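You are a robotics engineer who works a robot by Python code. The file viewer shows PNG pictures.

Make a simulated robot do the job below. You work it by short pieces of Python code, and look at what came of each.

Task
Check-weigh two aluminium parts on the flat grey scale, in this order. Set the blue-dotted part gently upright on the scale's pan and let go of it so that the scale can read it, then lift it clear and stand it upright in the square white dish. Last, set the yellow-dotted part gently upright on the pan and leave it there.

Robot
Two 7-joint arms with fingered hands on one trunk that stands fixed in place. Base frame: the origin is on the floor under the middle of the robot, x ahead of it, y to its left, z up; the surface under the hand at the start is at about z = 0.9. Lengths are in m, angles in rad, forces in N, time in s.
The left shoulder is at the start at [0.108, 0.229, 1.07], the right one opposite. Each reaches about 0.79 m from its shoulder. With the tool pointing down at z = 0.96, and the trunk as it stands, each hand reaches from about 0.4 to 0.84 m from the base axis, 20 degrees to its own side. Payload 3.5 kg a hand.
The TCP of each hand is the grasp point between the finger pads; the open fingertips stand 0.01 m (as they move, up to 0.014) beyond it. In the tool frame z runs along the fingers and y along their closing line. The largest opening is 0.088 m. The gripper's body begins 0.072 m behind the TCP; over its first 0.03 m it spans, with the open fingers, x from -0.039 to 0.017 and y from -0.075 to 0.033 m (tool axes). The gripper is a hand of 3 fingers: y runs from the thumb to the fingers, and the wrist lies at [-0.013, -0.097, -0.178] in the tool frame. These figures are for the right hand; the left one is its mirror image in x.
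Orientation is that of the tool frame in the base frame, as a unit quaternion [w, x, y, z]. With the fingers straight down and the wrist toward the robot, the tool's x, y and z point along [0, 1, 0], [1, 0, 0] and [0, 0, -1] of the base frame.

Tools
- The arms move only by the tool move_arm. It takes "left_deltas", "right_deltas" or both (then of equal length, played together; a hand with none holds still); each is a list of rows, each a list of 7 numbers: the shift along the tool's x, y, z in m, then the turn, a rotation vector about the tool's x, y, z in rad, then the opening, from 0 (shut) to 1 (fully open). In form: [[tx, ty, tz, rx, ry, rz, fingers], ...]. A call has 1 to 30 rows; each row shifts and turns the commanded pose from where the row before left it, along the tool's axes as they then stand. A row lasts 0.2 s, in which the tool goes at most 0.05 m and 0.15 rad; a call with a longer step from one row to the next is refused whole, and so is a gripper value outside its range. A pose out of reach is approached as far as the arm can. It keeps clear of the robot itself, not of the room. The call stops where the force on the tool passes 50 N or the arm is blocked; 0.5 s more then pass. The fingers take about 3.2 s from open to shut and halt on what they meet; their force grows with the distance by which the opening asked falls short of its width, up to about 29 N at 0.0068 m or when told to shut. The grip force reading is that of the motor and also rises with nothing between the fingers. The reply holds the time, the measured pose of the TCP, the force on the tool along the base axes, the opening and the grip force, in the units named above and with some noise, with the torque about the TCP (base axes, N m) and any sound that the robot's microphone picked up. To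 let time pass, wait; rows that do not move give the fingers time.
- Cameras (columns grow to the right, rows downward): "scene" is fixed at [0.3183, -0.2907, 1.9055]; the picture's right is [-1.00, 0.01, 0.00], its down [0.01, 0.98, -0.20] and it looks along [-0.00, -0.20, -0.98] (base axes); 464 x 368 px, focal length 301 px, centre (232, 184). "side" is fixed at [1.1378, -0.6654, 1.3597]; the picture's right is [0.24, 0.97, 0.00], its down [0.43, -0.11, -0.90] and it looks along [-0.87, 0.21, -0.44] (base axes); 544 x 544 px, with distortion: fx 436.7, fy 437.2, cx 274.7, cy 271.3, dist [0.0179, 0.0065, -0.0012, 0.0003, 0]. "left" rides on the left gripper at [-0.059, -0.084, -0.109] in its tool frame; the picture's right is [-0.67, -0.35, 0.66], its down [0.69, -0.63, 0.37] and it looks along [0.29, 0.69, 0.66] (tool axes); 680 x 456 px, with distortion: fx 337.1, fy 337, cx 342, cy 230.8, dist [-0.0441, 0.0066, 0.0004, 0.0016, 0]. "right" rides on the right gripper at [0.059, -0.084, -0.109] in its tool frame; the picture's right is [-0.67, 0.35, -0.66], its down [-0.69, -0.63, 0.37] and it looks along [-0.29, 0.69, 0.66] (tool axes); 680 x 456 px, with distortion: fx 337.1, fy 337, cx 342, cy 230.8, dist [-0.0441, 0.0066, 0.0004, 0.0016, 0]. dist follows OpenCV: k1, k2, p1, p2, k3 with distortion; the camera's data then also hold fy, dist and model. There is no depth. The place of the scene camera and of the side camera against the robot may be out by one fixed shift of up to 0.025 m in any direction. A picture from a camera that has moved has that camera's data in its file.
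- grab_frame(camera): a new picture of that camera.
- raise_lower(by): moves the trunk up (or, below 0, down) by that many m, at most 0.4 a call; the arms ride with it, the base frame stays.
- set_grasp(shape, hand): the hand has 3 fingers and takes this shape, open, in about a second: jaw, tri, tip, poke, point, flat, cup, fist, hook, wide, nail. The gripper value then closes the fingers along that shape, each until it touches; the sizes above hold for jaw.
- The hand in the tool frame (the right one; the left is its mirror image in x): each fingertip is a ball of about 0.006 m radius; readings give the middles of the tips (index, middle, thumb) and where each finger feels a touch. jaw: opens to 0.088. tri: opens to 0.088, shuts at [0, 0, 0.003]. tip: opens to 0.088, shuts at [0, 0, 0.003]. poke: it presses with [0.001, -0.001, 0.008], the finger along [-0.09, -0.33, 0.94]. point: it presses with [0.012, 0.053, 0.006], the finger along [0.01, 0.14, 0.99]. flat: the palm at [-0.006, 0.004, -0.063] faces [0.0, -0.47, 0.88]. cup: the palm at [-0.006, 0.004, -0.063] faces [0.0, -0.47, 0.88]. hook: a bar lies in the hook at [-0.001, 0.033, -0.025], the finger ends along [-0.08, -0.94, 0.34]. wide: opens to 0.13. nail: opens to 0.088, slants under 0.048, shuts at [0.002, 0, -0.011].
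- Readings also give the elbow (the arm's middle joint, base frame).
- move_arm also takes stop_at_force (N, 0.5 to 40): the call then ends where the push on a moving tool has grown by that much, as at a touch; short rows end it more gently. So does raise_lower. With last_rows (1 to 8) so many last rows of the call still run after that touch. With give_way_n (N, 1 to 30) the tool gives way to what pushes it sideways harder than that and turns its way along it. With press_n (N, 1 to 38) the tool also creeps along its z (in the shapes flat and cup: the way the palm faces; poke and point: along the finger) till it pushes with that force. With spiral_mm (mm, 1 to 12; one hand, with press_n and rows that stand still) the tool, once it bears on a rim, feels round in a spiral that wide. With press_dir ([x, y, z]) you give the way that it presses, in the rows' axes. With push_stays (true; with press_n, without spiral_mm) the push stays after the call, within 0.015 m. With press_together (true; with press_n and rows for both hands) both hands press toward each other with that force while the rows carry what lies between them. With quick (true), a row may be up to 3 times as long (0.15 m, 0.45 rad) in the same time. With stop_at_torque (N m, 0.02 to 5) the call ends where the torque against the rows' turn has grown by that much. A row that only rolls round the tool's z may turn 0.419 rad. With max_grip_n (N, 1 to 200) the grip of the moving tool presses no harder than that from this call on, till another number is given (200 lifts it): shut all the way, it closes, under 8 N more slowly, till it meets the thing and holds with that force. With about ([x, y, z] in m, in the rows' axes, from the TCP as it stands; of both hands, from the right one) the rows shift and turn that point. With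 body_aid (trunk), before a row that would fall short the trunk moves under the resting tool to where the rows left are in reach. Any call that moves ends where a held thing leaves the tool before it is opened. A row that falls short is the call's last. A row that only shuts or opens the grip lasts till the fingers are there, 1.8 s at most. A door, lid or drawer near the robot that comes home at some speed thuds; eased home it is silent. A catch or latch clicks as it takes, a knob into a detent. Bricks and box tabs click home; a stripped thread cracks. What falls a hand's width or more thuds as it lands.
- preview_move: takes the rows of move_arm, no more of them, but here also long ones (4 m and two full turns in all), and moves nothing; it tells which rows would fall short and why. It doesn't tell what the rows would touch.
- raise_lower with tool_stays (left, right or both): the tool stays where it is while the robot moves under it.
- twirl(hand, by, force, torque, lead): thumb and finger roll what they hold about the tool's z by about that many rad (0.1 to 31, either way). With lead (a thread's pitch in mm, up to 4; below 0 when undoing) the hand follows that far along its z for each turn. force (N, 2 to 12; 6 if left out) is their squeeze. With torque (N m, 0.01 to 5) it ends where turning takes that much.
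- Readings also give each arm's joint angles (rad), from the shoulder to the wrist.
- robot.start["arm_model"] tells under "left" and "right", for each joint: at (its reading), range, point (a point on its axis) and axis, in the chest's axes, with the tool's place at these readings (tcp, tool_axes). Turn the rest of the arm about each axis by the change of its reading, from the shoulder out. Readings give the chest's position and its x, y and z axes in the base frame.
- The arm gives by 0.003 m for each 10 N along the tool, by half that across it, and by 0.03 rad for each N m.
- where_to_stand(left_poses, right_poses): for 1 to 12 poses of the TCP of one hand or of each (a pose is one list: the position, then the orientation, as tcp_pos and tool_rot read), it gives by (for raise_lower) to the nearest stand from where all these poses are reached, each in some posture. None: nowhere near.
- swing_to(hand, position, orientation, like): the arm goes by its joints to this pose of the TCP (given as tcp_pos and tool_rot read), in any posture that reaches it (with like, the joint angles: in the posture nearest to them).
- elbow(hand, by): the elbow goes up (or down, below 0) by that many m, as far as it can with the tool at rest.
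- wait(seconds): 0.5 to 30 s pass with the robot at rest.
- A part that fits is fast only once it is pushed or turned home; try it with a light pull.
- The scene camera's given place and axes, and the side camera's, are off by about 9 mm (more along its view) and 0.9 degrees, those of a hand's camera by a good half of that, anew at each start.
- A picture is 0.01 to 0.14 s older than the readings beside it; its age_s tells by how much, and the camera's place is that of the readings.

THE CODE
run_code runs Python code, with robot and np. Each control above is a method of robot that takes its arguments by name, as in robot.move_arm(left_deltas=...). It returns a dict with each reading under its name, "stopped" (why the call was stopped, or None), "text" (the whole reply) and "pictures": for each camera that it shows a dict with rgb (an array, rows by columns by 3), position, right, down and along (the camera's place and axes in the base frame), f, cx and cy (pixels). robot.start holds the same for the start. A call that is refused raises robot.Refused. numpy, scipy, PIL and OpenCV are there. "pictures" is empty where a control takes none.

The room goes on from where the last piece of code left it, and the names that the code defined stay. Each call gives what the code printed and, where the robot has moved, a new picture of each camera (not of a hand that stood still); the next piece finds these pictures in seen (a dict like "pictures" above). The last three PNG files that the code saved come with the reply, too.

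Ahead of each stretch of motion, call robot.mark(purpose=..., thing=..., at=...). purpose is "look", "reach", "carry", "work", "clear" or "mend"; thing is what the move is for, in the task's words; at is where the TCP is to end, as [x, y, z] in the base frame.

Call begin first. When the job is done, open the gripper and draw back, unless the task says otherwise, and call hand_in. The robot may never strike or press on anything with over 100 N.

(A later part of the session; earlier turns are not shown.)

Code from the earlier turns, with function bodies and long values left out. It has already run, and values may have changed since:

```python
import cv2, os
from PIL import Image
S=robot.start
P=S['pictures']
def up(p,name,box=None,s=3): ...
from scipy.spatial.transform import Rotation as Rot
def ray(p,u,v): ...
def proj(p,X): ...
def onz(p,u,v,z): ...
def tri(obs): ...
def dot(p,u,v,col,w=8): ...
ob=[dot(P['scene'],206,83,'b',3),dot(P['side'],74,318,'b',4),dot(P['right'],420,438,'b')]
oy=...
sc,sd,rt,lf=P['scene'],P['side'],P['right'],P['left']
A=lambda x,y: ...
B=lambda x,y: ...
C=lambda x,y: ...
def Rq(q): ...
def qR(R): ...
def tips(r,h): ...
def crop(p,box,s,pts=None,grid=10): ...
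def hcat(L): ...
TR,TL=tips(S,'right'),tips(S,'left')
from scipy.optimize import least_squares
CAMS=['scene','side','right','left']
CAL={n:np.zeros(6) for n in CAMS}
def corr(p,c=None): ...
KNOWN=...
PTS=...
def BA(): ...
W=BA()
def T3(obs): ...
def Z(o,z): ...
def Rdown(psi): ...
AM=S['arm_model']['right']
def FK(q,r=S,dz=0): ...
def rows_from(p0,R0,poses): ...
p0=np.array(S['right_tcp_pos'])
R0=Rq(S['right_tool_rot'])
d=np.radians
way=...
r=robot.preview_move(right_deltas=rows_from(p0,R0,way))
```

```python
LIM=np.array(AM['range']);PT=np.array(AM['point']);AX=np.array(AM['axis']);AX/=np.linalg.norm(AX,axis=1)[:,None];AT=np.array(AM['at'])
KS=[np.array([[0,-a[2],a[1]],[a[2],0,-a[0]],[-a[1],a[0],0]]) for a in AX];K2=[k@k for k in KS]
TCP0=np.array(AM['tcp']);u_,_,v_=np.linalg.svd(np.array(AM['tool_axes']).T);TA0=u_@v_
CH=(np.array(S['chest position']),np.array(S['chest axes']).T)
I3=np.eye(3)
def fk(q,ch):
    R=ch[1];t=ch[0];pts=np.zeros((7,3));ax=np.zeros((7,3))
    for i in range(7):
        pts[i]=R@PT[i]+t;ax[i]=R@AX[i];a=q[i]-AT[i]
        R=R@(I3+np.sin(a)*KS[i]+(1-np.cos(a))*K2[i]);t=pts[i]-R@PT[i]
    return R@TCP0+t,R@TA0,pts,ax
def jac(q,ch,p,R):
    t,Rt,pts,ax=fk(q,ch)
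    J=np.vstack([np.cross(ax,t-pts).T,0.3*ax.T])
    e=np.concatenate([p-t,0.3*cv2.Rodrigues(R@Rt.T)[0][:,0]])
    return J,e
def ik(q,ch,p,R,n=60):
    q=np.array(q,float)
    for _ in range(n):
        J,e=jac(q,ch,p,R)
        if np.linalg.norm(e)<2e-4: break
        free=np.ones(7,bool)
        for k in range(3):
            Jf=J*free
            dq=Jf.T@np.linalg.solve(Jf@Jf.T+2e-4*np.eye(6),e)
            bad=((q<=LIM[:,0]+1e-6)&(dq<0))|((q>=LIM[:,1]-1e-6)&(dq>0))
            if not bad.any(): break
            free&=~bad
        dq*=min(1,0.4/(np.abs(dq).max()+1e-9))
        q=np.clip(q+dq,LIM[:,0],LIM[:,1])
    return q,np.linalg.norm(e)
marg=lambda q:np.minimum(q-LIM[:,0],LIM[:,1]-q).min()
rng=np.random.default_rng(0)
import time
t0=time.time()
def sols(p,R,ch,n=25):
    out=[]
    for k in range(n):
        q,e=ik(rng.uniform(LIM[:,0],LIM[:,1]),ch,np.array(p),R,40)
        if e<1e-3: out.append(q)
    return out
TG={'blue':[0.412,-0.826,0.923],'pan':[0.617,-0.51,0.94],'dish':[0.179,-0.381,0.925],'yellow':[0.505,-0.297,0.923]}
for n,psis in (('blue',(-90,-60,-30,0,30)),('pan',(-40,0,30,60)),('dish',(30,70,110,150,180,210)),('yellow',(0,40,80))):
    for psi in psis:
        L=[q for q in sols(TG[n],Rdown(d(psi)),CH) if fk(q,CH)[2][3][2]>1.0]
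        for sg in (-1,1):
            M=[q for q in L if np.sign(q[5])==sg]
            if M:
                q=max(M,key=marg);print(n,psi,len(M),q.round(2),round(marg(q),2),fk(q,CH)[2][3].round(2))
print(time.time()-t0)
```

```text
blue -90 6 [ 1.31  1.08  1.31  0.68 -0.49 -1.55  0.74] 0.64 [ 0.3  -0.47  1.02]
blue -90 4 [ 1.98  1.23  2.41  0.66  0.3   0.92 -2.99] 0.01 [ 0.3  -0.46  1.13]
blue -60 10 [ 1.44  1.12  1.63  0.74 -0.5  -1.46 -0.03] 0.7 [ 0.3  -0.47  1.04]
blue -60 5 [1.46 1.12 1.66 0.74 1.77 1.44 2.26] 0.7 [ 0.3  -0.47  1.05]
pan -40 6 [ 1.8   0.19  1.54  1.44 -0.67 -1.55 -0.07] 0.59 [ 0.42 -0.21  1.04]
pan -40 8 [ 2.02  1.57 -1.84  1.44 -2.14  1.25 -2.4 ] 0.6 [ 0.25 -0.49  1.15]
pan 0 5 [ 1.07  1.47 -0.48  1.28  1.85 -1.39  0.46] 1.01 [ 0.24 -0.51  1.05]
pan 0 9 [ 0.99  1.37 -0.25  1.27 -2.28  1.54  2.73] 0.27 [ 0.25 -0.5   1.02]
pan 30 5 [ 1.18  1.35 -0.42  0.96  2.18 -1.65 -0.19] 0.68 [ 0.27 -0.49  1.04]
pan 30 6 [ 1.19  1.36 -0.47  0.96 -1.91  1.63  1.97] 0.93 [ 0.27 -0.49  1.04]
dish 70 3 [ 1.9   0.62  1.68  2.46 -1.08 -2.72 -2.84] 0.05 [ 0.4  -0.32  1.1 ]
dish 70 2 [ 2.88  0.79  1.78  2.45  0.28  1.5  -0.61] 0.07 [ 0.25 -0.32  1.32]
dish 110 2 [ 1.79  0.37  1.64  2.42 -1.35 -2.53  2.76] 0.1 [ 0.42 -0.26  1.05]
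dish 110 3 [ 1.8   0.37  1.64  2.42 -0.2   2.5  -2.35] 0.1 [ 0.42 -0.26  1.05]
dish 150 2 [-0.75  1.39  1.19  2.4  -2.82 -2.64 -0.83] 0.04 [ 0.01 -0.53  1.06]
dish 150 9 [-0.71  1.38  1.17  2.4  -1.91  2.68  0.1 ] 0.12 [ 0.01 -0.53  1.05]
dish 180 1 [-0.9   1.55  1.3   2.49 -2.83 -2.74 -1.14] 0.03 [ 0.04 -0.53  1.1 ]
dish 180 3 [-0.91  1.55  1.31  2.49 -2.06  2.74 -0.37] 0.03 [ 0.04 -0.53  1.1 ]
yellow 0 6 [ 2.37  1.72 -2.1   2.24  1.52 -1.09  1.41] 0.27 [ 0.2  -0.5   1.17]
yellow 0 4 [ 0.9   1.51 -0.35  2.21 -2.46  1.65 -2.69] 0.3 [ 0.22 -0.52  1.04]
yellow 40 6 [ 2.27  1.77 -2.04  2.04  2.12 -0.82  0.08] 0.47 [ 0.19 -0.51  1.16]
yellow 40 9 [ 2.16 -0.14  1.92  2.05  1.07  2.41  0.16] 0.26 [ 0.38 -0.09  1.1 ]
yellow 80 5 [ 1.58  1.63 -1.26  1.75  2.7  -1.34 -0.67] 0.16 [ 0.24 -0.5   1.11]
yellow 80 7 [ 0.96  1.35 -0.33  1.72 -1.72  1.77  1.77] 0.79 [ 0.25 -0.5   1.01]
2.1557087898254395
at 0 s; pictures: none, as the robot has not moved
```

```python
def chest(by):
    if by<=0.001: return CH
    return (np.array([0,-0.0024,1.054+by-0.023]),np.eye(3))
LC=np.array([0.219,-0.631,1.234]);LT=np.array([0.221,-0.664,1.343]);la=(LT-LC)/np.linalg.norm(LT-LC)
e1=np.cross(la,[0,1,0]);e1/=np.linalg.norm(e1);e2=np.cross(la,e1)
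LAMP=np.array([LC+la*h+r*(np.cos(a)*e1+np.sin(a)*e2) for h,r in((0,.072),(0.03,.056),(0.07,.032),(0.114,.03)) for a in np.linspace(0,6.28,20,endpoint=False)]+[ (1-s)*np.array([0.222,-0.68,1.31])+s*np.array([0.23,-0.93,1.16]) for s in np.linspace(0,1,10)])
def seg(a,b,X):
    s=np.clip((X-a)@(b-a)/((b-a)@(b-a)),0,1);return np.linalg.norm(X-a-s[:,None]*(b-a),axis=1).min()
def lampclear(q,ch):
    t,R,pts,ax=fk(q,ch)
    return min(min(seg(pts[i],pts[i+1],LAMP) for i in range(1,6))-0.048,seg(pts[6],t,LAMP)-0.045,np.linalg.norm(LAMP-(t+R@[0.059,-0.084,-0.109]),axis=1).min()-0.025)
q0=np.array(S['right_joint angles']);print(lampclear(q0,CH))
for by in (0,0.1,0.2,0.32):
  ch=chest(by)
  for psi in range(-180,180,30):
        L=[q for q in sols(TG['dish'],Rdown(d(psi)),ch,80) if fk(q,ch)[2][3][2]>1.0 and lampclear(q,ch)>0.03]
        for sg,s5 in ((-1,1),(-1,-1)):
            M=[q for q in L if np.sign(q[5])==sg and np.sign(q[4])==s5]
            if M:
                q=max(M,key=marg);print(by,psi,len(M),q.round(2),round(marg(q),2),fk(q,ch)[2][3].round(2),round(lampclear(q,ch),3))
print()
for by in (0,0.1):
  ch=chest(by)
  for psi in range(-120,0,15):
        L=[q for q in sols(TG['blue'],Rdown(d(psi)),ch,80) if fk(q,ch)[2][3][2]>1.0]
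        for sg,s5 in ((-1,1),(-1,-1)):
            M=[q for q in L if np.sign(q[5])==sg and np.sign(q[4])==s5]
            if M:
                q=max(M,key=marg);print(by,psi,len(M),q.round(2),round(marg(q),2),fk(q,ch)[2][3].round(2),round(lampclear(q,ch),3))
```

```text
0.015295817187615801
0 -180 2 [-0.84  1.54  1.25  2.49 -2.76 -2.81 -1.05] 0.02 [ 0.04 -0.54  1.09] 0.128
0 60 6 [-1.07  0.86  1.45  2.47  2.8  -1.67 -0.52] 0.04 [-0.14 -0.45  1.05] 0.137
0 60 5 [ 1.89  0.67  1.68  2.49 -0.94 -2.83 -2.64] 0.03 [ 0.4  -0.34  1.1 ] 0.137
0 90 1 [ 2.91  0.76  1.9   2.41 -2.19 -1.44 -2.98] 0.02 [ 0.25 -0.31  1.33] 0.104
0 120 3 [ 2.41  0.44  1.92  2.41 -1.98 -1.71  2.7 ] 0.1 [ 0.37 -0.23  1.22] 0.137
0 150 8 [ 2.35  2.51 -1.95  2.47 -2.75 -2.82 -0.73] 0.04 [ 0.   -0.51  1.06] 0.15
0.1 -180 9 [-0.51  2.07  0.15  2.34  2.66 -1.79 -1.98] 0.17 [ 0.08 -0.51  1.26] 0.052
0.1 -180 2 [ 2.07  0.    2.47  2.4  -1.98 -1.12  2.01] 0.1 [ 0.32 -0.13  1.26] 0.202
0.1 -150 9 [-1.03  2.06  0.72  2.45  2.49 -2.   -2.09] 0.07 [ 0.1  -0.51  1.25] 0.054
0.1 60 16 [-1.01  1.04  0.88  2.4   2.34 -1.49 -0.53] 0.11 [-0.14 -0.49  1.09] 0.137
0.1 60 11 [ 1.57  0.38  2.09  2.44 -0.59 -2.65 -2.51] 0.07 [ 0.35 -0.29  1.15] 0.137
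0.1 90 13 [-0.77  1.14  0.74  2.29  2.62 -1.9  -0.7 ] 0.22 [-0.09 -0.51  1.07] 0.127
0.1 90 11 [ 1.47  0.19  1.99  2.34 -0.62 -2.79 -2.73] 0.07 [ 0.36 -0.24  1.11] 0.127
0.1 120 13 [ 1.84  2.24 -2.24  2.29  2.66 -1.67 -1.42] 0.2 [-0.02 -0.52  1.2 ] 0.089
0.1 120 6 [ 1.7   0.15  2.13  2.3  -1.34 -2.05  2.81] 0.2 [ 0.36 -0.21  1.17] 0.137
0.1 150 13 [ 1.71  2.04 -2.12  2.33  2.66 -1.8  -1.66] 0.19 [ 0.03 -0.53  1.23] 0.062
0.1 150 3 [ 1.83  0.02  2.23  2.32 -1.63 -1.67  2.37] 0.19 [ 0.35 -0.16  1.19] 0.164
0.2 -180 11 [-0.11  1.32 -0.26  2.26  2.58 -2.53 -1.37] 0.25 [ 0.04 -0.53  1.15] 0.107
0.2 -180 7 [ 1.63 -0.24  2.4   2.28 -1.43 -1.35  1.93] 0.16 [ 0.33 -0.1   1.21] 0.202
0.2 -150 6 [ 0.04  1.36 -0.5   2.4   2.52 -2.72 -1.52] 0.11 [ 0.07 -0.53  1.16] 0.094
0.2 -150 3 [ 1.74 -0.36  2.56  2.4  -1.41 -0.93  1.36] 0.0 [ 0.31 -0.06  1.22] 0.239
0.2 0 1 [ 2.75  1.76  2.11  2.51 -0.55 -0.9   2.54] 0.0 [ 0.06 -0.52  1.36] 0.086
0.2 30 13 [-1.02  0.83  0.51  2.43  1.62 -1.07 -0.28] 0.08 [-0.18 -0.44  1.14] 0.167
0.2 30 11 [ 1.37  0.41  2.49  2.45 -0.03 -2.59 -2.21] 0.07 [ 0.34 -0.31  1.19] 0.158
0.2 60 12 [-0.84  0.87  0.52  2.29  2.04 -1.48 -0.67] 0.22 [-0.15 -0.46  1.12] 0.137
0.2 60 19 [ 1.33  0.28  2.35  2.32 -0.21 -2.66 -2.44] 0.2 [ 0.34 -0.28  1.17] 0.137
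0.2 90 16 [-0.74  1.11  0.38  2.19  2.29 -1.65 -0.99] 0.33 [-0.09 -0.5   1.15] 0.124
0.2 90 17 [ 1.31  0.13  2.23  2.22 -0.47 -2.57 -2.81] 0.19 [ 0.34 -0.24  1.15] 0.127
0.2 120 3 [-0.62  1.63  0.03  2.14  2.45 -1.41 -1.55] 0.38 [ 0.01 -0.54  1.25] 0.056
0.2 120 13 [ 1.37  0.    2.2   2.18 -0.87 -2.23  2.93] 0.08 [ 0.34 -0.2   1.16] 0.137
0.2 150 6 [-0.3   1.32 -0.05  2.17  2.51 -2.2  -1.32] 0.34 [ 0.01 -0.53  1.15] 0.105
0.2 150 6 [ 1.62  0.01  2.42  2.2  -1.41 -1.56  2.36] 0.15 [ 0.35 -0.17  1.23] 0.164
0.32 -180 8 [-0.03  1.16 -0.61  1.99  2.05 -2.18 -1.76] 0.52 [ 0.05 -0.51  1.22] 0.082
0.32 -180 7 [ 1.38 -0.22  2.53  1.99 -1.32 -1.19  2.03] 0.04 [ 0.32 -0.13  1.26] 0.202
0.32 -150 12 [ 1.33  1.11 -2.44  2.1   1.71 -1.12 -2.18] 0.12 [ 0.27 -0.45  1.36] 0.095
0.32 -150 4 [ 1.41 -0.4   2.57  2.1  -1.27 -0.87  1.51] 0.0 [ 0.29 -0.08  1.25] 0.239
0.32 -120 6 [-0.04  1.11 -0.8   2.22  1.63 -2.55 -2.21] 0.29 [ 0.05 -0.5   1.2 ] 0.105
0.32 -120 6 [-0.37 -0.29  0.27  2.21 -0.04 -2.19  2.23] 0.11 [-0.04 -0.16  1.07] 0.262
0.32 -90 12 [-0.61  0.08 -0.01  2.3   0.13 -1.99  2.06] 0.21 [-0.12 -0.25  1.09] 0.269
0.32 -90 10 [-0.61 -0.08  0.07  2.3  -0.   -1.87  1.86] 0.21 [-0.11 -0.21  1.09] 0.269
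0.32 -60 27 [-0.77  0.08  0.05  2.35  0.08 -1.43  1.36] 0.16 [-0.16 -0.25  1.12] 0.262
0.32 -30 24 [-0.88  0.62 -0.06  2.33  0.21 -1.07  1.26] 0.18 [-0.18 -0.39  1.19] 0.241
0.32 -30 4 [ 2.8   2.36  2.13  2.23 -0.09 -1.26  2.48] 0.17 [ 0.   -0.52  1.31] 0.123
0.32 0 16 [-0.83  0.19  0.33  2.25  1.02 -1.1  -0.15] 0.26 [-0.18 -0.28  1.14] 0.205
0.32 0 10 [-0.86  1.22 -0.26  2.25 -0.01 -0.6   1.38] 0.26 [-0.1  -0.51  1.29] 0.176
0.32 30 10 [-0.67  0.17  0.52  2.14  1.51 -1.57 -0.62] 0.37 [-0.14 -0.29  1.11] 0.167
0.32 30 15 [-0.7   1.52 -0.47  2.14 -0.46 -0.16  1.45] 0.37 [-0.03 -0.54  1.34] 0.11
0.32 60 9 [-0.71  0.73  0.22  2.01  1.81 -1.34 -0.95] 0.44 [-0.13 -0.43  1.18] 0.137
0.32 60 17 [ 0.14  1.71 -1.38  2.05 -2.78 -0.23 -2.71] 0.08 [ 0.06 -0.54  1.37] 0.043
0.32 90 16 [-0.55  0.81  0.15  1.92  2.01 -1.72 -1.16] 0.59 [-0.09 -0.45  1.17] 0.126
0.32 90 3 [ 1.06  0.02  2.33  1.94 -0.18 -2.46 -2.7 ] 0.24 [ 0.3  -0.23  1.19] 0.127
0.32 120 8 [-0.39  0.92 -0.03  1.88  2.12 -2.   -1.33] 0.63 [-0.04 -0.48  1.18] 0.12
0.32 120 11 [ 0.89 -0.21  1.99  1.91 -0.07 -2.62 -2.8 ] 0.2 [ 0.26 -0.18  1.15] 0.137
0.32 150 12 [-0.07  1.28 -0.6   1.91  2.11 -1.75 -1.7 ] 0.6 [ 0.05 -0.52  1.25] 0.057
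0.32 150 9 [ 1.19 -0.19  2.29  1.92 -0.94 -1.79  2.57] 0.21 [ 0.3  -0.16  1.21] 0.164

0 -105 6 [ 1.15  1.47 -0.4   0.41  1.15 -1.69  1.53] 0.37 [ 0.25 -0.51  1.06] 0.109
0 -105 8 [ 1.58  1.16  1.76  0.43 -1.39 -1.38  1.05] 0.39 [ 0.3  -0.47  1.07] 0.126
0 -90 10 [ 1.42  1.73 -1.48  0.68  1.85 -1.31  1.35] 0.64 [ 0.2  -0.52  1.1 ] 0.071
0 -90 8 [ 1.43  1.07  1.5   0.68 -0.78 -1.44  0.64] 0.64 [ 0.31 -0.46  1.04] 0.126
0 -75 12 [ 0.73  1.35  0.55  0.73  0.88 -1.68  0.93] 0.7 [ 0.21 -0.52  1.01] 0.11
0 -75 15 [ 1.53  1.07  1.69  0.76 -0.85 -1.33  0.2 ] 0.72 [ 0.32 -0.46  1.05] 0.112
0 -60 8 [ 1.16  1.14  1.3   0.73  0.05 -1.63  0.21] 0.7 [ 0.28 -0.49  1.01] 0.109
0 -60 7 [ 1.51  1.12  1.71  0.74 -0.64 -1.4  -0.09] 0.7 [ 0.31 -0.47  1.05] 0.103
0 -45 16 [ 1.24  1.22  1.45  0.61  0.01 -1.61 -0.12] 0.57 [ 0.27 -0.5   1.03] 0.102
0 -45 2 [ 1.39  1.21  1.65  0.61 -0.31 -1.53 -0.24] 0.57 [ 0.28 -0.49  1.05] 0.099
at 0 s; pictures: none, as the robot has not moved
```

```python
from scipy.interpolate import CubicSpline, PchipInterpolator
def path(keys,step=0.035,rstep=0.11,ease=True):
    # keys: [x,y,z,psi(deg),g]; smooth curve, evenly timed with soft ends
    K=np.array(keys,float)
    w=lambda D:np.maximum(np.linalg.norm(D[:,:3],axis=1)/step,np.abs(np.radians(D[:,3]))/rstep)
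    s=np.r_[0,np.cumsum(w(np.diff(K,axis=0))+1e-6)]
    f=PchipInterpolator(s,K);ss=np.linspace(0,s[-1],600);D=f(ss)
    L=np.r_[0,np.cumsum(w(np.diff(D,axis=0)))]
    if ease:
        v=np.minimum(1,np.minimum(np.sqrt(0.12+L/1.5),np.sqrt(0.08+(L[-1]-L)/2.0)))
        L=np.r_[0,np.cumsum(np.diff(L)/v[1:])]
    n=int(np.ceil(L[-1]));Q=f(np.interp(np.linspace(0,L[-1],n+1)[1:],L,ss))
    return [(k[:3],Rdown(d(k[3])),float(np.clip(k[4],0,1))) for k in Q]
MID=LIM.mean(1);HALF=(LIM[:,1]-LIM[:,0])/2
def sim(q,ch,poses,kn=0.0,verbose=True,sub=3):
    q=np.array(q,float);out=[]
    p,R,_,_=fk(q,ch)
    for i,(p1,R1,g) in enumerate(poses):
        rv=Rot.from_matrix(R1@R.T).as_rotvec()
        for k in range(1,sub+1):
            pk=p+(p1-p)*k/sub;Rk=Rot.from_rotvec(rv*k/sub).as_matrix()@R
            if kn:
                J,_=jac(q,ch,pk,Rk);nv=np.linalg.svd(J)[2][-1]
                x=(q-MID)/HALF
                q=np.clip(q-kn*nv*(nv@(x**5)),LIM[:,0],LIM[:,1])
            q,e=ik(q,ch,pk,Rk,20)
        p,R=p1,R1
        el=fk(q,ch)[2][3];lc=lampclear(q,ch);out.append((q.copy(),e,lc,el))
        if verbose: print(i+1,p1.round(3),q.round(2),'e%.3f'%e,'el',el.round(2),'lamp %.3f'%lc)
    return out
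_,_,pts0,_=fk(q0,CH)
Image.fromarray(hcat([crop(sd,(110,20,300,200),5,proj(corr(sd),np.vstack([LAMP,pts0]))),crop(sc,(225,20,355,200),5,proj(corr(sc),np.vstack([LAMP,pts0])))])).save('a.png')
keys=[[*p0,0,1],[0.37,-0.44,1.08,-5,.95],[0.45,-0.49,1.025,-25,.85],[0.46,-0.64,1.02,-55,.75],[0.425,-0.78,1.015,-75,.7],[0.412,-0.826,0.97,-80,.7]]
ps=path(keys)
sim(q0,CH,ps);print();o=sim(q0,CH,ps,0.1)
print(robot.preview_move(right_deltas=rows_from(p0,R0,ps))['text'])
```

```text
1 [ 0.321 -0.463  1.165] [-0.59  1.64  1.85  1.81  2.74 -2.4   1.23] e0.000 el [ 0.07 -0.53  1.11] lamp 0.017
2 [ 0.331 -0.452  1.14 ] [-0.55  1.61  1.75  1.91  2.64 -2.28  1.2 ] e0.000 el [ 0.06 -0.54  1.1 ] lamp 0.023
3 [ 0.347 -0.443  1.111] [-0.52  1.58  1.64  2.    2.51 -2.14  1.18] e0.000 el [ 0.06 -0.54  1.09] lamp 0.033
4 [ 0.367 -0.44   1.084] [-0.5   1.57  1.52  2.05  2.37 -2.01  1.16] e0.000 el [ 0.06 -0.54  1.08] lamp 0.045
5 [ 0.392 -0.445  1.061] [-0.5   1.59  1.4   2.05  2.23 -1.9   1.17] e0.000 el [ 0.07 -0.54  1.09] lamp 0.053
6 [ 0.418 -0.458  1.043] [-0.51  1.64  1.31  2.01  2.09 -1.8   1.2 ] e0.000 el [ 0.08 -0.54  1.09] lamp 0.058
7 [ 0.441 -0.475  1.03 ] [-0.53  1.69  1.23  1.95  1.99 -1.72  1.25] e0.000 el [ 0.09 -0.54  1.1 ] lamp 0.061
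8 [ 0.451 -0.494  1.025] [-0.55  1.71  1.2   1.89  1.94 -1.71  1.31] e0.000 el [ 0.1  -0.53  1.11] lamp 0.059
9 [ 0.454 -0.519  1.023] [-0.57  1.72  1.19  1.83  1.9  -1.72  1.36] e0.000 el [ 0.1  -0.53  1.11] lamp 0.055
10 [ 0.457 -0.548  1.022] [-0.58  1.74  1.18  1.75  1.87 -1.73  1.4 ] e0.000 el [ 0.1  -0.53  1.11] lamp 0.049
11 [ 0.459 -0.581  1.021] [-0.59  1.76  1.15  1.65  1.84 -1.72  1.41] e0.000 el [ 0.11 -0.53  1.12] lamp 0.042
12 [ 0.46  -0.615  1.021] [-0.61  1.79  1.12  1.53  1.82 -1.7   1.42] e0.000 el [ 0.11 -0.53  1.12] lamp 0.035
13 [ 0.46 -0.65  1.02] [-0.62  1.83  1.09  1.4   1.8  -1.67  1.41] e0.000 el [ 0.12 -0.53  1.13] lamp 0.029
14 [ 0.454 -0.683  1.019] [-0.64  1.86  1.06  1.27  1.79 -1.63  1.38] e0.000 el [ 0.13 -0.52  1.13] lamp 0.021
15 [ 0.445 -0.716  1.018] [-0.66  1.89  1.02  1.13  1.8  -1.59  1.34] e0.000 el [ 0.14 -0.52  1.14] lamp 0.014
16 [ 0.435 -0.749  1.017] [-0.69  1.94  0.97  0.97  1.83 -1.53  1.28] e0.000 el [ 0.15 -0.52  1.14] lamp 0.008
17 [ 0.425 -0.782  1.015] [-0.79  2.03  0.9   0.75  1.95 -1.43  1.17] e0.000 el [ 0.17 -0.51  1.15] lamp 0.005
18 [ 0.418 -0.806  0.998] [-0.98  2.12  0.86  0.55  2.14 -1.31  1.05] e0.000 el [ 0.2  -0.5   1.14] lamp 0.014
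19 [ 0.414 -0.818  0.981] [-1.15  2.2   0.78  0.39  2.38 -1.24  0.94] e0.000 el [ 0.21 -0.5   1.13] lamp 0.029
20 [ 0.412 -0.826  0.97 ] [-1.15  2.27  0.3   0.33  2.86 -1.16  0.84] e0.002 el [ 0.23 -0.49  1.12] lamp 0.037

1 [ 0.321 -0.463  1.165] [-0.61  1.64  1.87  1.81  2.73 -2.39  1.22] e0.000 el [ 0.07 -0.53  1.11] lamp 0.018
2 [ 0.331 -0.452  1.14 ] [-0.57  1.61  1.77  1.91  2.64 -2.26  1.19] e0.000 el [ 0.06 -0.54  1.1 ] lamp 0.023
3 [ 0.347 -0.443  1.111] [-0.54  1.58  1.66  2.    2.51 -2.13  1.17] e0.000 el [ 0.06 -0.54  1.09] lamp 0.033
4 [ 0.367 -0.44   1.084] [-0.52  1.57  1.53  2.05  2.37 -2.    1.16] e0.000 el [ 0.06 -0.54  1.08] lamp 0.044
5 [ 0.392 -0.445  1.061] [-0.51  1.59  1.41  2.05  2.23 -1.89  1.17] e0.000 el [ 0.07 -0.54  1.09] lamp 0.053
6 [ 0.418 -0.458  1.043] [-0.5   1.64  1.3   2.01  2.1  -1.8   1.2 ] e0.000 el [ 0.08 -0.54  1.09] lamp 0.058
7 [ 0.441 -0.475  1.03 ] [-0.5   1.68  1.21  1.95  1.99 -1.73  1.25] e0.000 el [ 0.09 -0.54  1.1 ] lamp 0.061
8 [ 0.451 -0.494  1.025] [-0.5   1.71  1.17  1.89  1.94 -1.73  1.32] e0.000 el [ 0.1  -0.54  1.1 ] lamp 0.060
9 [ 0.454 -0.519  1.023] [-0.49  1.72  1.14  1.83  1.91 -1.75  1.37] e0.000 el [ 0.1  -0.54  1.11] lamp 0.057
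10 [ 0.457 -0.548  1.022] [-0.49  1.73  1.1   1.75  1.87 -1.76  1.41] e0.000 el [ 0.1  -0.53  1.11] lamp 0.051
11 [ 0.459 -0.581  1.021] [-0.48  1.75  1.06  1.65  1.84 -1.76  1.42] e0.000 el [ 0.11 -0.53  1.11] lamp 0.044
12 [ 0.46  -0.615  1.021] [-0.47  1.78  1.01  1.54  1.81 -1.74  1.42] e0.000 el [ 0.11 -0.53  1.11] lamp 0.037
13 [ 0.46 -0.65  1.02] [-0.46  1.81  0.95  1.41  1.8  -1.7   1.41] e0.000 el [ 0.12 -0.53  1.12] lamp 0.030
14 [ 0.454 -0.683  1.019] [-0.45  1.85  0.89  1.28  1.79 -1.66  1.39] e0.000 el [ 0.13 -0.53  1.13] lamp 0.022
15 [ 0.445 -0.716  1.018] [-0.45  1.88  0.83  1.14  1.8  -1.61  1.35] e0.000 el [ 0.14 -0.52  1.13] lamp 0.015
16 [ 0.435 -0.749  1.017] [-0.48  1.94  0.75  0.98  1.85 -1.53  1.28] e0.000 el [ 0.15 -0.52  1.14] lamp 0.008
17 [ 0.425 -0.782  1.015] [-0.6   2.05  0.64  0.76  2.02 -1.39  1.16] e0.000 el [ 0.17 -0.51  1.15] lamp 0.003
18 [ 0.418 -0.806  0.998] [-0.85  2.14  0.6   0.56  2.26 -1.27  1.03] e0.000 el [ 0.2  -0.5   1.15] lamp 0.012
19 [ 0.414 -0.818  0.981] [-1.11  2.21  0.65  0.39  2.47 -1.22  0.93] e0.000 el [ 0.22 -0.49  1.13] lamp 0.028
20 [ 0.412 -0.826  0.97 ] [-1.15  2.27  0.3   0.33  2.86 -1.16  0.84] e0.002 el [ 0.23 -0.49  1.12] lamp 0.037
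every row is in reach
right fingertips at the last pose, as now bent (base frame): [[0.426, -0.873, 0.971], [0.412, -0.877, 0.97], [0.403, -0.776, 0.972]]
at 0 s; pictures: scene, side, a.png
```

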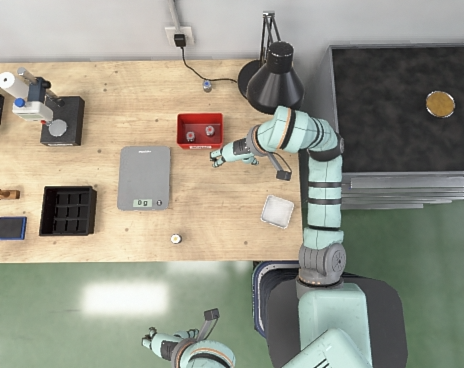

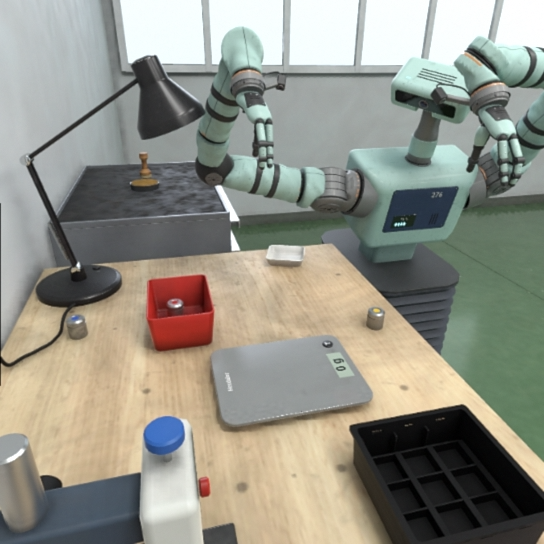

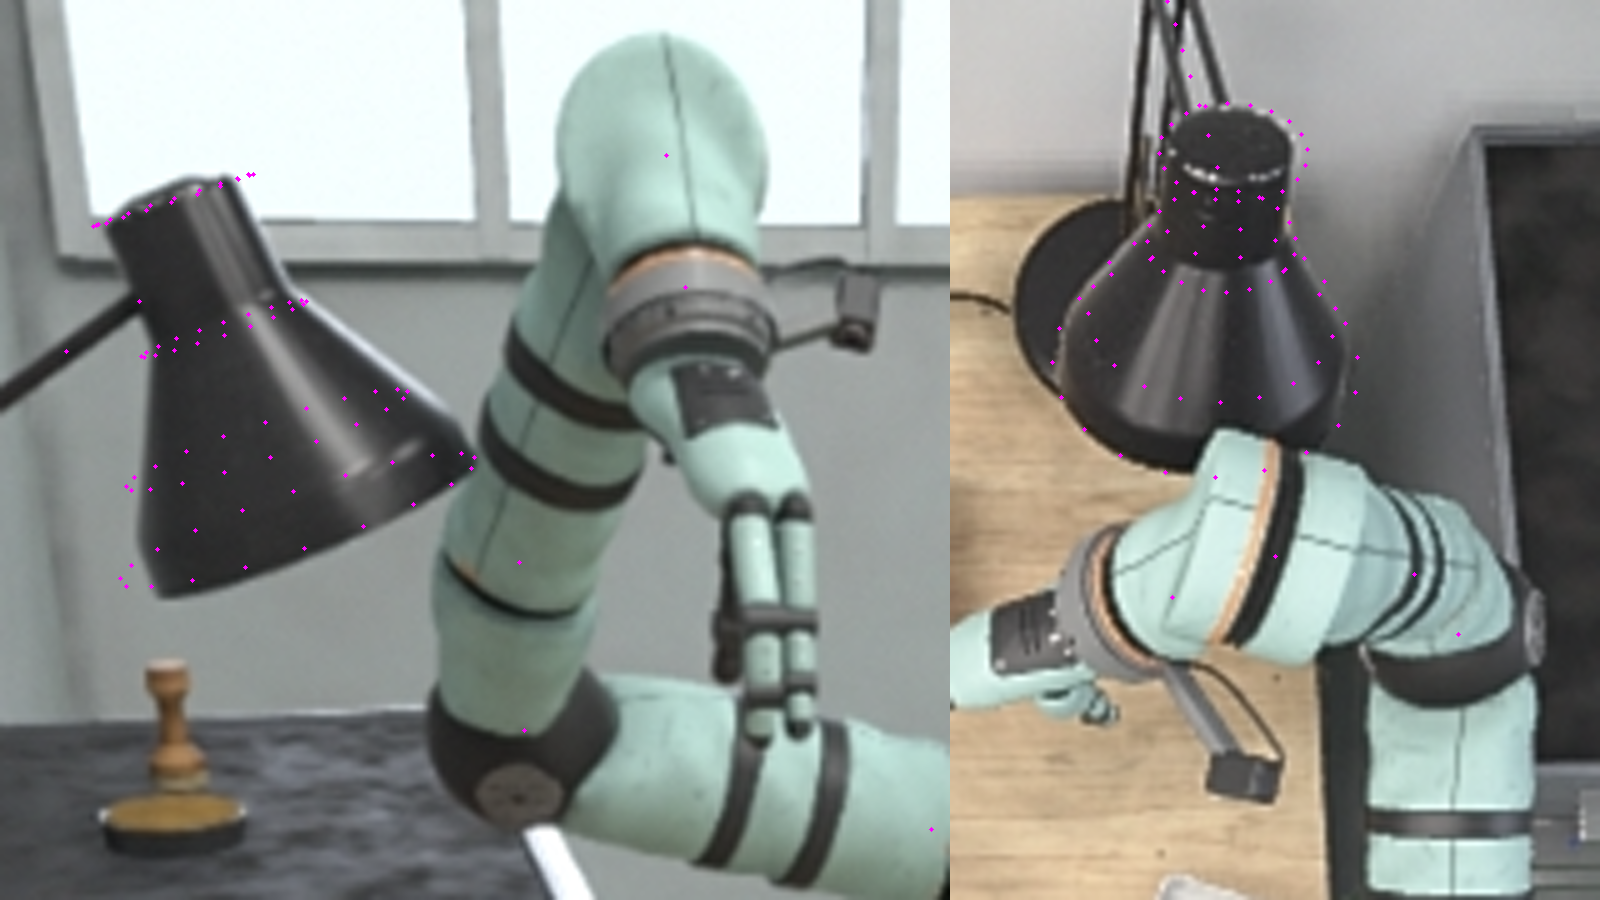

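```python
print('cab near corner',T3([(sc,342,174),(sd,229,211)]))
print('cab wall corner',T3([(sc,330,46),(sd,56,222)]))
print('tin',T3([(sc,440,104),(sd,144,182)]))
for psi in (45,60,75,90,105,120,135,150):
    print(psi,robot.where_to_stand(right_poses=[[0.179,-0.381,z]+qR(Rdown(d(psi))) for z in (0.925,0.98)])['text'])
def family(q,ch,n=400,h=0.03):
    p,R,_,_=fk(q,ch);out=[np.array(q)]
    for sg in (1,-1):
        qq=np.array(q,float);prev=None;L=[]
        for i in range(n):
            J,_=jac(qq,ch,p,R);nv=np.linalg.svd(J)[2][-1]
            nv*= sg if prev is None else np.sign(nv@prev)
            prev=nv;qq,e=ik(qq+h*nv,ch,p,R,10)
            if e>1e-3 or marg(qq)<0.01: break
            L.append(qq)
        out=out+L if sg==1 else L[::-1]+out
    return out
W1=[0.47,-0.50,1.04,-25,1]
qa=sim(q0,CH,path([keys[0],keys[1],W1]),verbose=False)[-1][0]
k2=[W1,[0.47,-0.64,1.025,-55,.8],[0.43,-0.78,1.015,-72,.7],[0.412,-0.826,0.97,-75,.7]]
k3=[k2[-1],[0.412,-0.826,0.923,-75,.7]]
k4=[k3[-1],[0.412,-0.826,0.95,-75,0],[0.47,-0.79,1.015,-62,0],[0.57,-0.65,1.02,-25,0],[0.617,-0.51,0.98,10,0],[0.617,-0.51,0.94,10,0]]
ALL=path(k2)+path(k3)+path(k4)
for q in family(qa,CH)[::6]:
    el=fk(q,CH)[2][3]
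    if not 0.96<el[2]<1.13: continue
    js=[q0+(q-q0)*s for s in np.linspace(0,1,21)]
    o=sim(q,CH,ALL,verbose=False,sub=2)
    print(q.round(2),el.round(3),'swing lamp %.3f'%min(lampclear(j,CH) for j in js),'| lamp %.3f'%min(x[2] for x in o),'marg %.2f'%min(marg(x[0]) for x in o),'elz %.3f'%min(x[3][2] for x in o),o[-1][0].round(2),o[-1][3].round(2))
```

```text
cab near corner (array([-0.0192, -0.4901,  0.9718]), array([0.0004, 0.0004]))
cab wall corner (array([-0.0106, -0.9296,  0.9788]), array([0.0052, 0.0052]))
tin (array([-0.3523, -0.7199,  0.9803]), array([0.0007, 0.0007]))
45 by: -0.1
60 by: 0.0
75 by: 0.0
90 by: 0.0
105 by: 0.0
120 by: 0.0
135 by: 0.0
150 by: 0.0
[-0.72  1.79  1.35  1.78  1.96 -1.64  1.22] [ 0.11  -0.528  1.128] swing lamp 0.006 | lamp 0.006 marg 0.00 elz 1.120 [-0.94  2.34  0.84  0.99  2.78 -0.92 -0.27] [ 0.25 -0.46  1.15]
[-0.59  1.79  1.23  1.78  1.96 -1.67  1.23] [ 0.112 -0.53   1.123] swing lamp 0.005 | lamp 0.005 marg 0.00 elz 1.120 [-0.94  2.34  0.84  0.99  2.78 -0.92 -0.27] [ 0.25 -0.46  1.15]
[-0.45  1.78  1.12  1.78  1.97 -1.7   1.24] [ 0.115 -0.531  1.117] swing lamp 0.005 | lamp 0.004 marg 0.00 elz 1.117 [-0.94  2.34  0.84  0.99  2.78 -0.92 -0.27] [ 0.25 -0.46  1.15]
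[-0.32  1.77  1.    1.79  1.97 -1.73  1.26] [ 0.117 -0.532  1.111] swing lamp 0.004 | lamp 0.003 marg 0.00 elz 1.111 [-0.94  2.34  0.84  0.99  2.78 -0.92 -0.27] [ 0.25 -0.46  1.15]
[-0.18  1.75  0.9   1.79  1.97 -1.77  1.27] [ 0.121 -0.534  1.104] swing lamp 0.004 | lamp 0.002 marg 0.00 elz 1.104 [-0.94  2.34  0.84  0.99  2.78 -0.92 -0.27] [ 0.25 -0.46  1.15]
[-0.04  1.72  0.79  1.8   1.97 -1.82  1.29] [ 0.125 -0.535  1.095] swing lamp 0.003 | lamp -0.001 marg 0.00 elz 1.095 [-0.94  2.34  0.84  0.99  2.78 -0.92 -0.27] [ 0.25 -0.46  1.15]
[ 0.09  1.69  0.7   1.81  1.98 -1.89  1.31] [ 0.131 -0.537  1.084] swing lamp 0.002 | lamp -0.003 marg 0.00 elz 1.084 [-0.94  2.34  0.84  0.99  2.78 -0.92 -0.27] [ 0.25 -0.46  1.15]
[ 0.22  1.65  0.62  1.82  1.98 -1.97  1.34] [ 0.139 -0.538  1.071] swing lamp 0.000 | lamp 0.020 marg 0.51 elz 0.997 [ 0.99  1.24 -0.05  1.19  1.78 -1.71  0.29] [ 0.27 -0.49  1.  ]
[ 0.34  1.59  0.56  1.82  1.98 -2.07  1.38] [ 0.15  -0.538  1.055] swing lamp -0.002 | lamp 0.031 marg 0.51 elz 0.983 [ 0.99  1.17  0.06  1.19  1.72 -1.81  0.31] [ 0.28 -0.48  0.98]
[ 0.44  1.53  0.52  1.83  1.99 -2.19  1.42] [ 0.162 -0.536  1.039] swing lamp -0.005 | lamp 0.036 marg 0.51 elz 0.973 [ 1.    1.11  0.15  1.19  1.66 -1.89  0.31] [ 0.28 -0.47  0.97]
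[ 0.53  1.46  0.51  1.83  2.01 -2.31  1.47] [ 0.176 -0.532  1.022] swing lamp -0.009 | lamp 0.041 marg 0.51 elz 0.964 [ 1.01  1.05  0.22  1.19  1.61 -1.96  0.32] [ 0.29 -0.47  0.96]
[ 0.61  1.39  0.5   1.84  2.04 -2.45  1.53] [ 0.19  -0.527  1.007] swing lamp -0.013 | lamp 0.044 marg 0.40 elz 0.958 [ 1.03  1.    0.29  1.19  1.57 -2.02  0.32] [ 0.3  -0.46  0.96]
[ 0.67  1.33  0.51  1.84  2.08 -2.58  1.6 ] [ 0.203 -0.522  0.995] swing lamp -0.018 | lamp 0.047 marg 0.24 elz 0.952 [ 1.05  0.96  0.35  1.19  1.53 -2.08  0.32] [ 0.31 -0.45  0.95]
[ 0.71  1.28  0.51  1.85  2.14 -2.72  1.68] [ 0.215 -0.515  0.985] swing lamp -0.021 | lamp 0.049 marg 0.07 elz 0.949 [ 1.06  0.92  0.41  1.19  1.49 -2.13  0.32] [ 0.31 -0.44  0.95]
[ 0.75  1.24  0.52  1.85  2.21 -2.85  1.77] [ 0.224 -0.51   0.978] swing lamp -0.024 | lamp 0.049 marg 0.00 elz 0.948 [ 1.07  0.91  0.42  1.19  1.48 -2.14  0.31] [ 0.32 -0.44  0.95]
at 0 s; pictures: scene, side
```

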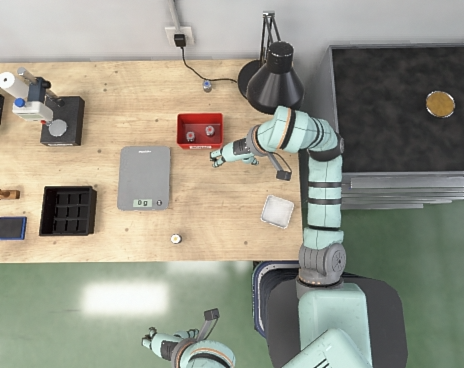

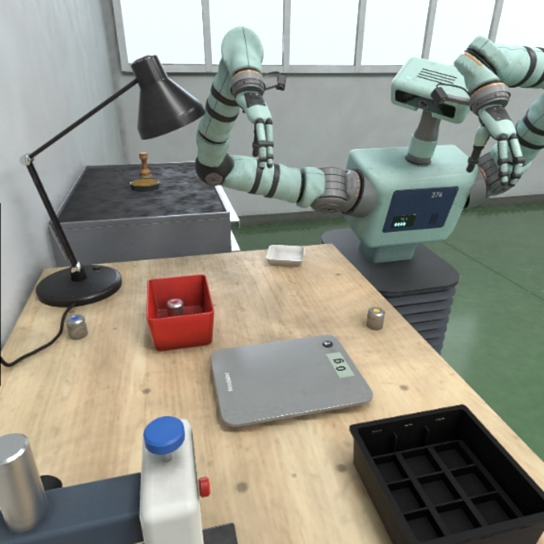

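```python
BOX={'bin':([0.35,-0.705,0.9],[0.502,-0.592,0.973]),'table':([0.09,-0.93,0.8],[1.5,-0.22,0.902]),'cab':([-0.7,-0.95,0],[-0.005,-0.47,0.98]),
'dish':([0.122,-0.437,0.9],[0.237,-0.325,0.923]),'scale':([0.53,-0.607,0.9],[0.703,-0.387,0.92]),'yellow':([0.487,-0.314,0.9],[0.522,-0.28,0.937])}
ss=np.linspace(0,1,6)[:,None]
def clear(q,ch):
    t,R,pts,ax=fk(q,ch)
    fe=pts[4]+ax[4]*0.15
    X=np.vstack([pts[i]+ss*(pts[i+1]-pts[i]) for i in range(2,6)])
    out={'lamp':lampclear(q,ch)}
    for n,(lo,hi) in BOX.items():
        out[n]=np.linalg.norm(X-np.clip(X,lo,hi),axis=1).min()-0.048
    F=t+np.array([[0,0.045,0.003],[0,-0.045,0.003],[0.059,-0.084,-0.095]])@R.T
    lo,hi=BOX['bin'];out['fbin']=np.linalg.norm(F-np.clip(F,lo,hi),axis=1).min()-0.008+0.015
    return out
def worst(qs,ch):
    cs=[clear(q,ch) for q in qs];return {k:round(float(min(c[k] for c in cs)),3) for k in cs[0]}
t0=time.time();res=[]
while time.time()-t0<40:
    a=[rng.uniform(.36,.46),rng.uniform(-.45,-.36),rng.uniform(1.01,1.08),rng.uniform(-30,15),1]
    b=[rng.uniform(.46,.6),rng.uniform(-.72,-.5),rng.uniform(1.025,1.04),rng.uniform(-80,-10),1]
    pb=rng.uniform(-100,-55)
    o1=sim(q0,CH,path([keys[0],a],0.05,.15,False),verbose=False,sub=2);qa=o1[-1][0]
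    qb0=sim(qa,CH,path([a,b],0.05,.15,False),verbose=False,sub=1)[-1][0]
    F=[q for q in family(qb0,CH,40,0.1) if 1.0<fk(q,CH)[2][3][2]<1.1 and q[0]>0]
    if not F: continue
    qb=F[rng.integers(len(F))]
    js=[qa+(qb-qa)*s for s in np.linspace(0,1,8)]
    pp=path([b,[0.44,-0.79,1.01,pb,1],[0.412,-0.826,0.97,pb,1],[0.412,-0.826,0.923,pb,1]],0.05,.15,False)
    o2=sim(qb,CH,pp,verbose=False,sub=2)
    qs=[x[0] for x in o1[2:]]+js+[x[0] for x in o2]
    w=worst(qs,CH)
    res.append((min(w.values()),min(marg(q) for q in qs),np.round(a[:4],3),np.round(b[:4],3),round(pb),qb.round(2),o2[-1][0].round(2),w))
res.sort(key=lambda x:-x[0]);print(len(res))
for x in res[:14]: print(*x)
```

```text
334
0.051 0.4286577416282742 [  0.434  -0.388   1.059 -25.584] [  0.464  -0.597   1.039 -72.793] -84 [ 0.61  1.69  0.16  1.57  1.94 -2.41  2.12] [ 0.7   1.51  0.07  0.69  1.22 -1.61  1.22] {'lamp': 0.051, 'bin': 0.055, 'table': 0.084, 'cab': 0.108, 'dish': 0.063, 'scale': 0.202, 'yellow': 0.239, 'fbin': 0.053}
0.05 0.26572001101171283 [ 0.398 -0.394  1.023 11.484] [  0.471  -0.549   1.032 -64.921] -75 [ 0.65  1.59  0.2   1.73  2.02 -2.56  2.22] [ 0.65  1.44  0.36  0.72  1.09 -1.61  1.  ] {'lamp': 0.055, 'bin': 0.056, 'table': 0.067, 'cab': 0.066, 'dish': 0.05, 'scale': 0.209, 'yellow': 0.233, 'fbin': 0.051}
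0.05 0.3873457974366725 [  0.396  -0.41    1.07  -19.05 ] [  0.503  -0.565   1.036 -33.502] -88 [ 0.51  1.66  0.28  1.56  1.85 -1.9   1.25] [ 0.78  1.58 -0.23  0.67  1.38 -1.56  1.31] {'lamp': 0.05, 'bin': 0.054, 'table': 0.091, 'cab': 0.088, 'dish': 0.07, 'scale': 0.199, 'yellow': 0.272, 'fbin': 0.05}
0.05 0.28609499541424865 [ 0.419 -0.372  1.054  2.052] [  0.493  -0.554   1.038 -49.171] -86 [ 0.77  1.4   0.3   1.66  1.87 -2.57  1.83] [ 0.75  1.46  0.17  0.67  1.09 -1.67  1.24] {'lamp': 0.053, 'bin': 0.053, 'table': 0.068, 'cab': 0.086, 'dish': 0.05, 'scale': 0.2, 'yellow': 0.244, 'fbin': 0.051}
0.049 0.392953667347796 [  0.408  -0.439   1.019 -10.952] [  0.47   -0.53    1.025 -42.095] -84 [ 0.51  1.47  0.45  1.81  1.93 -2.39  1.73] [ 0.71  1.49  0.13  0.69  1.17 -1.63  1.2 ] {'lamp': 0.053, 'bin': 0.055, 'table': 0.074, 'cab': 0.066, 'dish': 0.055, 'scale': 0.202, 'yellow': 0.24, 'fbin': 0.049}
0.049 0.323099064780906 [  0.393  -0.39    1.06  -17.556] [  0.481  -0.571   1.026 -51.043] -86 [ 0.46  1.61  0.35  1.65  1.82 -2.16  1.68] [ 0.74  1.55 -0.08  0.67  1.29 -1.59  1.28] {'lamp': 0.054, 'bin': 0.054, 'table': 0.088, 'cab': 0.088, 'dish': 0.067, 'scale': 0.2, 'yellow': 0.261, 'fbin': 0.049}
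0.049 0.2930959829348194 [ 0.365 -0.38   1.074 -8.212] [  0.463  -0.538   1.032 -54.298] -97 [ 0.5   1.57  0.39  1.79  1.99 -2.46  2.  ] [ 0.93  1.49 -0.14  0.57  1.15 -1.69  1.43] {'lamp': 0.064, 'bin': 0.053, 'table': 0.086, 'cab': 0.081, 'dish': 0.065, 'scale': 0.192, 'yellow': 0.252, 'fbin': 0.049}
0.049 0.2409617481139672 [  0.375  -0.421   1.023 -20.564] [  0.523  -0.553   1.033 -13.309] -100 [ 0.72  1.48  0.28  1.47  1.88 -1.98  0.87] [ 1.01  1.51 -0.35  0.53  1.24 -1.67  1.49] {'lamp': 0.061, 'bin': 0.053, 'table': 0.079, 'cab': 0.062, 'dish': 0.058, 'scale': 0.19, 'yellow': 0.249, 'fbin': 0.049}
0.049 0.270568145232172 [  0.404  -0.385   1.027 -18.633] [  0.495  -0.566   1.032 -43.395] -84 [ 0.55  1.6   0.29  1.61  1.81 -2.09  1.51] [ 0.7   1.55 -0.05  0.69  1.32 -1.56  1.23] {'lamp': 0.051, 'bin': 0.055, 'table': 0.087, 'cab': 0.084, 'dish': 0.066, 'scale': 0.202, 'yellow': 0.227, 'fbin': 0.049}
0.048 0.2559104400363319 [  0.376  -0.433   1.021 -26.045] [  0.491  -0.519   1.032 -23.835] -98 [ 0.46  1.56  0.43  1.72  1.91 -2.02  1.25] [ 0.98  1.53 -0.34  0.55  1.27 -1.65  1.47] {'lamp': 0.049, 'bin': 0.053, 'table': 0.084, 'cab': 0.063, 'dish': 0.064, 'scale': 0.191, 'yellow': 0.249, 'fbin': 0.048}
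0.048 0.2709637507332472 [ 0.384 -0.366  1.018 14.608] [  0.501  -0.507   1.033 -28.137] -94 [ 0.54  1.62  0.29  1.73  1.9  -1.98  1.37] [ 0.9   1.55 -0.29  0.6   1.31 -1.62  1.42] {'lamp': 0.052, 'bin': 0.053, 'table': 0.088, 'cab': 0.064, 'dish': 0.069, 'scale': 0.194, 'yellow': 0.225, 'fbin': 0.048}
0.048 0.188739332126433 [  0.363  -0.391   1.032 -13.937] [  0.479  -0.607   1.026 -54.464] -96 [ 0.48  1.6   0.35  1.54  1.76 -2.14  1.61] [ 0.91  1.52 -0.23  0.59  1.24 -1.66  1.43] {'lamp': 0.057, 'bin': 0.053, 'table': 0.087, 'cab': 0.065, 'dish': 0.068, 'scale': 0.193, 'yellow': 0.256, 'fbin': 0.048}
0.048 0.3106398440489624 [  0.414  -0.374   1.039 -16.307] [  0.505  -0.588   1.026 -30.311] -86 [ 0.55  1.57  0.33  1.48  1.79 -1.93  1.1 ] [ 0.74  1.57 -0.14  0.68  1.35 -1.56  1.28] {'lamp': 0.051, 'bin': 0.054, 'table': 0.086, 'cab': 0.094, 'dish': 0.065, 'scale': 0.2, 'yellow': 0.231, 'fbin': 0.048}
0.048 0.3888921549649922 [ 0.427 -0.419  1.026  4.27 ] [  0.467  -0.623   1.026 -69.134] -81 [ 0.63  1.51  0.3   1.51  1.77 -2.47  1.94] [ 0.68  1.48  0.19  0.7   1.15 -1.62  1.15] {'lamp': 0.048, 'bin': 0.055, 'table': 0.081, 'cab': 0.076, 'dish': 0.06, 'scale': 0.204, 'yellow': 0.234, 'fbin': 0.049}
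at 0 s; pictures: none, as the robot has not moved
```

```python
cmd={'p':p0.copy(),'R':R0.copy(),'k':[*p0,0,1]}
def chs(r): return (np.array(r['chest position']),np.array(r['chest axes']).T)
def show(r):
    print({k:r[k] for k in r if k.startswith('right') or k in('stopped','clock','chest position','sound','trunk travel left (down, up)')})
def go(keys,step=0.035,rstep=0.11,ease=True,**kw):
    global last
    ps=path([cmd['k']]+keys,step,rstep,ease)
    last=robot.move_arm(right_deltas=rows_from(cmd['p'],cmd['R'],ps),**kw)
    cmd.update(p=np.array(ps[-1][0]),R=ps[-1][1],k=list(keys[-1]))
    for n,p in last['pictures'].items(): p['name']=n
    show(last);return last
a=[0.405,-0.425,1.05,-12,0.72]
print('sim',sim(q0,CH,path([cmd['k'],a]),verbose=False)[-1])
robot.mark(purpose='reach',thing='blue-dotted part',at=[0.412,-0.826,0.924])
r1=go([a])
print(r1['text'])
print(fk(np.array(r1['right_joint angles']),chs(r1))[0],clear(np.array(r1['right_joint angles']),chs(r1)))
```

```text
sim (array([-0.5542,  1.6488,  1.3971,  2.0994,  2.1525, -1.8297,  1.2869]), np.float64(5.842028864787465e-05), np.float64(0.06523440328500495), array([ 0.0801, -0.5369,  1.0995]))
{'stopped': None, 'clock': 2.7, 'right_tcp_pos': [0.4051, -0.424, 1.0512], 'right_tool_rot': [0.002, 0.778, 0.628, -0.002], 'right_contact_force': [-0.9, -0.7, -0.1], 'right_wrist_torque': [0.03, 0.02, 0.01], 'right_gripper_width': 0.0637, 'right_grasp_force': 0.0, 'right_shape': 'jaw', 'right_fingertips': [[0.0049, 0.0387, 0.004], [-0.0088, 0.0372, 0.0035], [-0.0004, -0.0395, 0.0027]], 'right_joint angles': [-0.555, 1.651, 1.419, 2.107, 2.169, -1.859, 1.309], 'right_elbow': [0.0787, -0.5363, 1.1017], "right joints allow a turn about the tool's z of": [1.047, -1.222], 'trunk travel left (down, up)': [-0.132, 0.323],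 'chest position': [0.0547, -0.0022, 1.0463]}
clock: 2.7
left_tcp_pos: [0.4581, -0.086, 1.1621]
left_tool_rot: [-0.001, 0.707, 0.707, -0.001]
left_contact_force: [-0.2, -0.7, 0.7]
left_wrist_torque: [0.01, -0.01, 0.02]
left_gripper_width: 0.0876
left_grasp_force: 0.1
left_shape: jaw
left_fingertips: [[-0.0051, 0.0482, 0.0029], [0.0099, 0.0497, 0.0032], [-0.0004, -0.0498, 0.001]]
left_joint angles: [2.705, 0.597, -1.508, 1.454, -1.927, 1.871, -2.318]
left_elbow: [0.3001, 0.2061, 1.3025]
right_tcp_pos: [0.4051, -0.424, 1.0512]
right_tool_rot: [0.002, 0.778, 0.628, -0.002]
right_contact_force: [-0.9, -0.7, -0.1]
right_wrist_torque: [0.03, 0.02, 0.01]
right_gripper_width: 0.0637
right_grasp_force: 0.0
right_shape: jaw
right_fingertips: [[0.0049, 0.0387, 0.004], [-0.0088, 0.0372, 0.0035], [-0.0004, -0.0395, 0.0027]]
right_joint angles: [-0.555, 1.651, 1.419, 2.107, 2.169, -1.859, 1.309]
right_elbow: [0.0787, -0.5363, 1.1017]
right joints allow a turn about the tool's z of: [1.047, -1.222]
trunk travel left (down, up): [-0.132, 0.323]
chest position: [0.0547, -0.0022, 1.0463]
chest axes: [[0.962, 0.0005, -0.2729], [0.0, 1.0, 0.0018], [0.2729, -0.0018, 0.962]]
[ 0.4016 -0.423   1.0547] {'lamp': np.float64(0.0649330046455768), 'bin': np.float64(0.2233379028360521), 'table': np.float64(0.1058495888978299), 'cab': np.float64(0.08460908002003163), 'dish': np.float64(0.09258070643221127), 'scale': np.float64(0.2830310553636096), 'yellow': np.float64(0.2640123121702552), 'fbin': np.float64(0.1848971565854532)}
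at 3 s; pictures: scene, right, side
```

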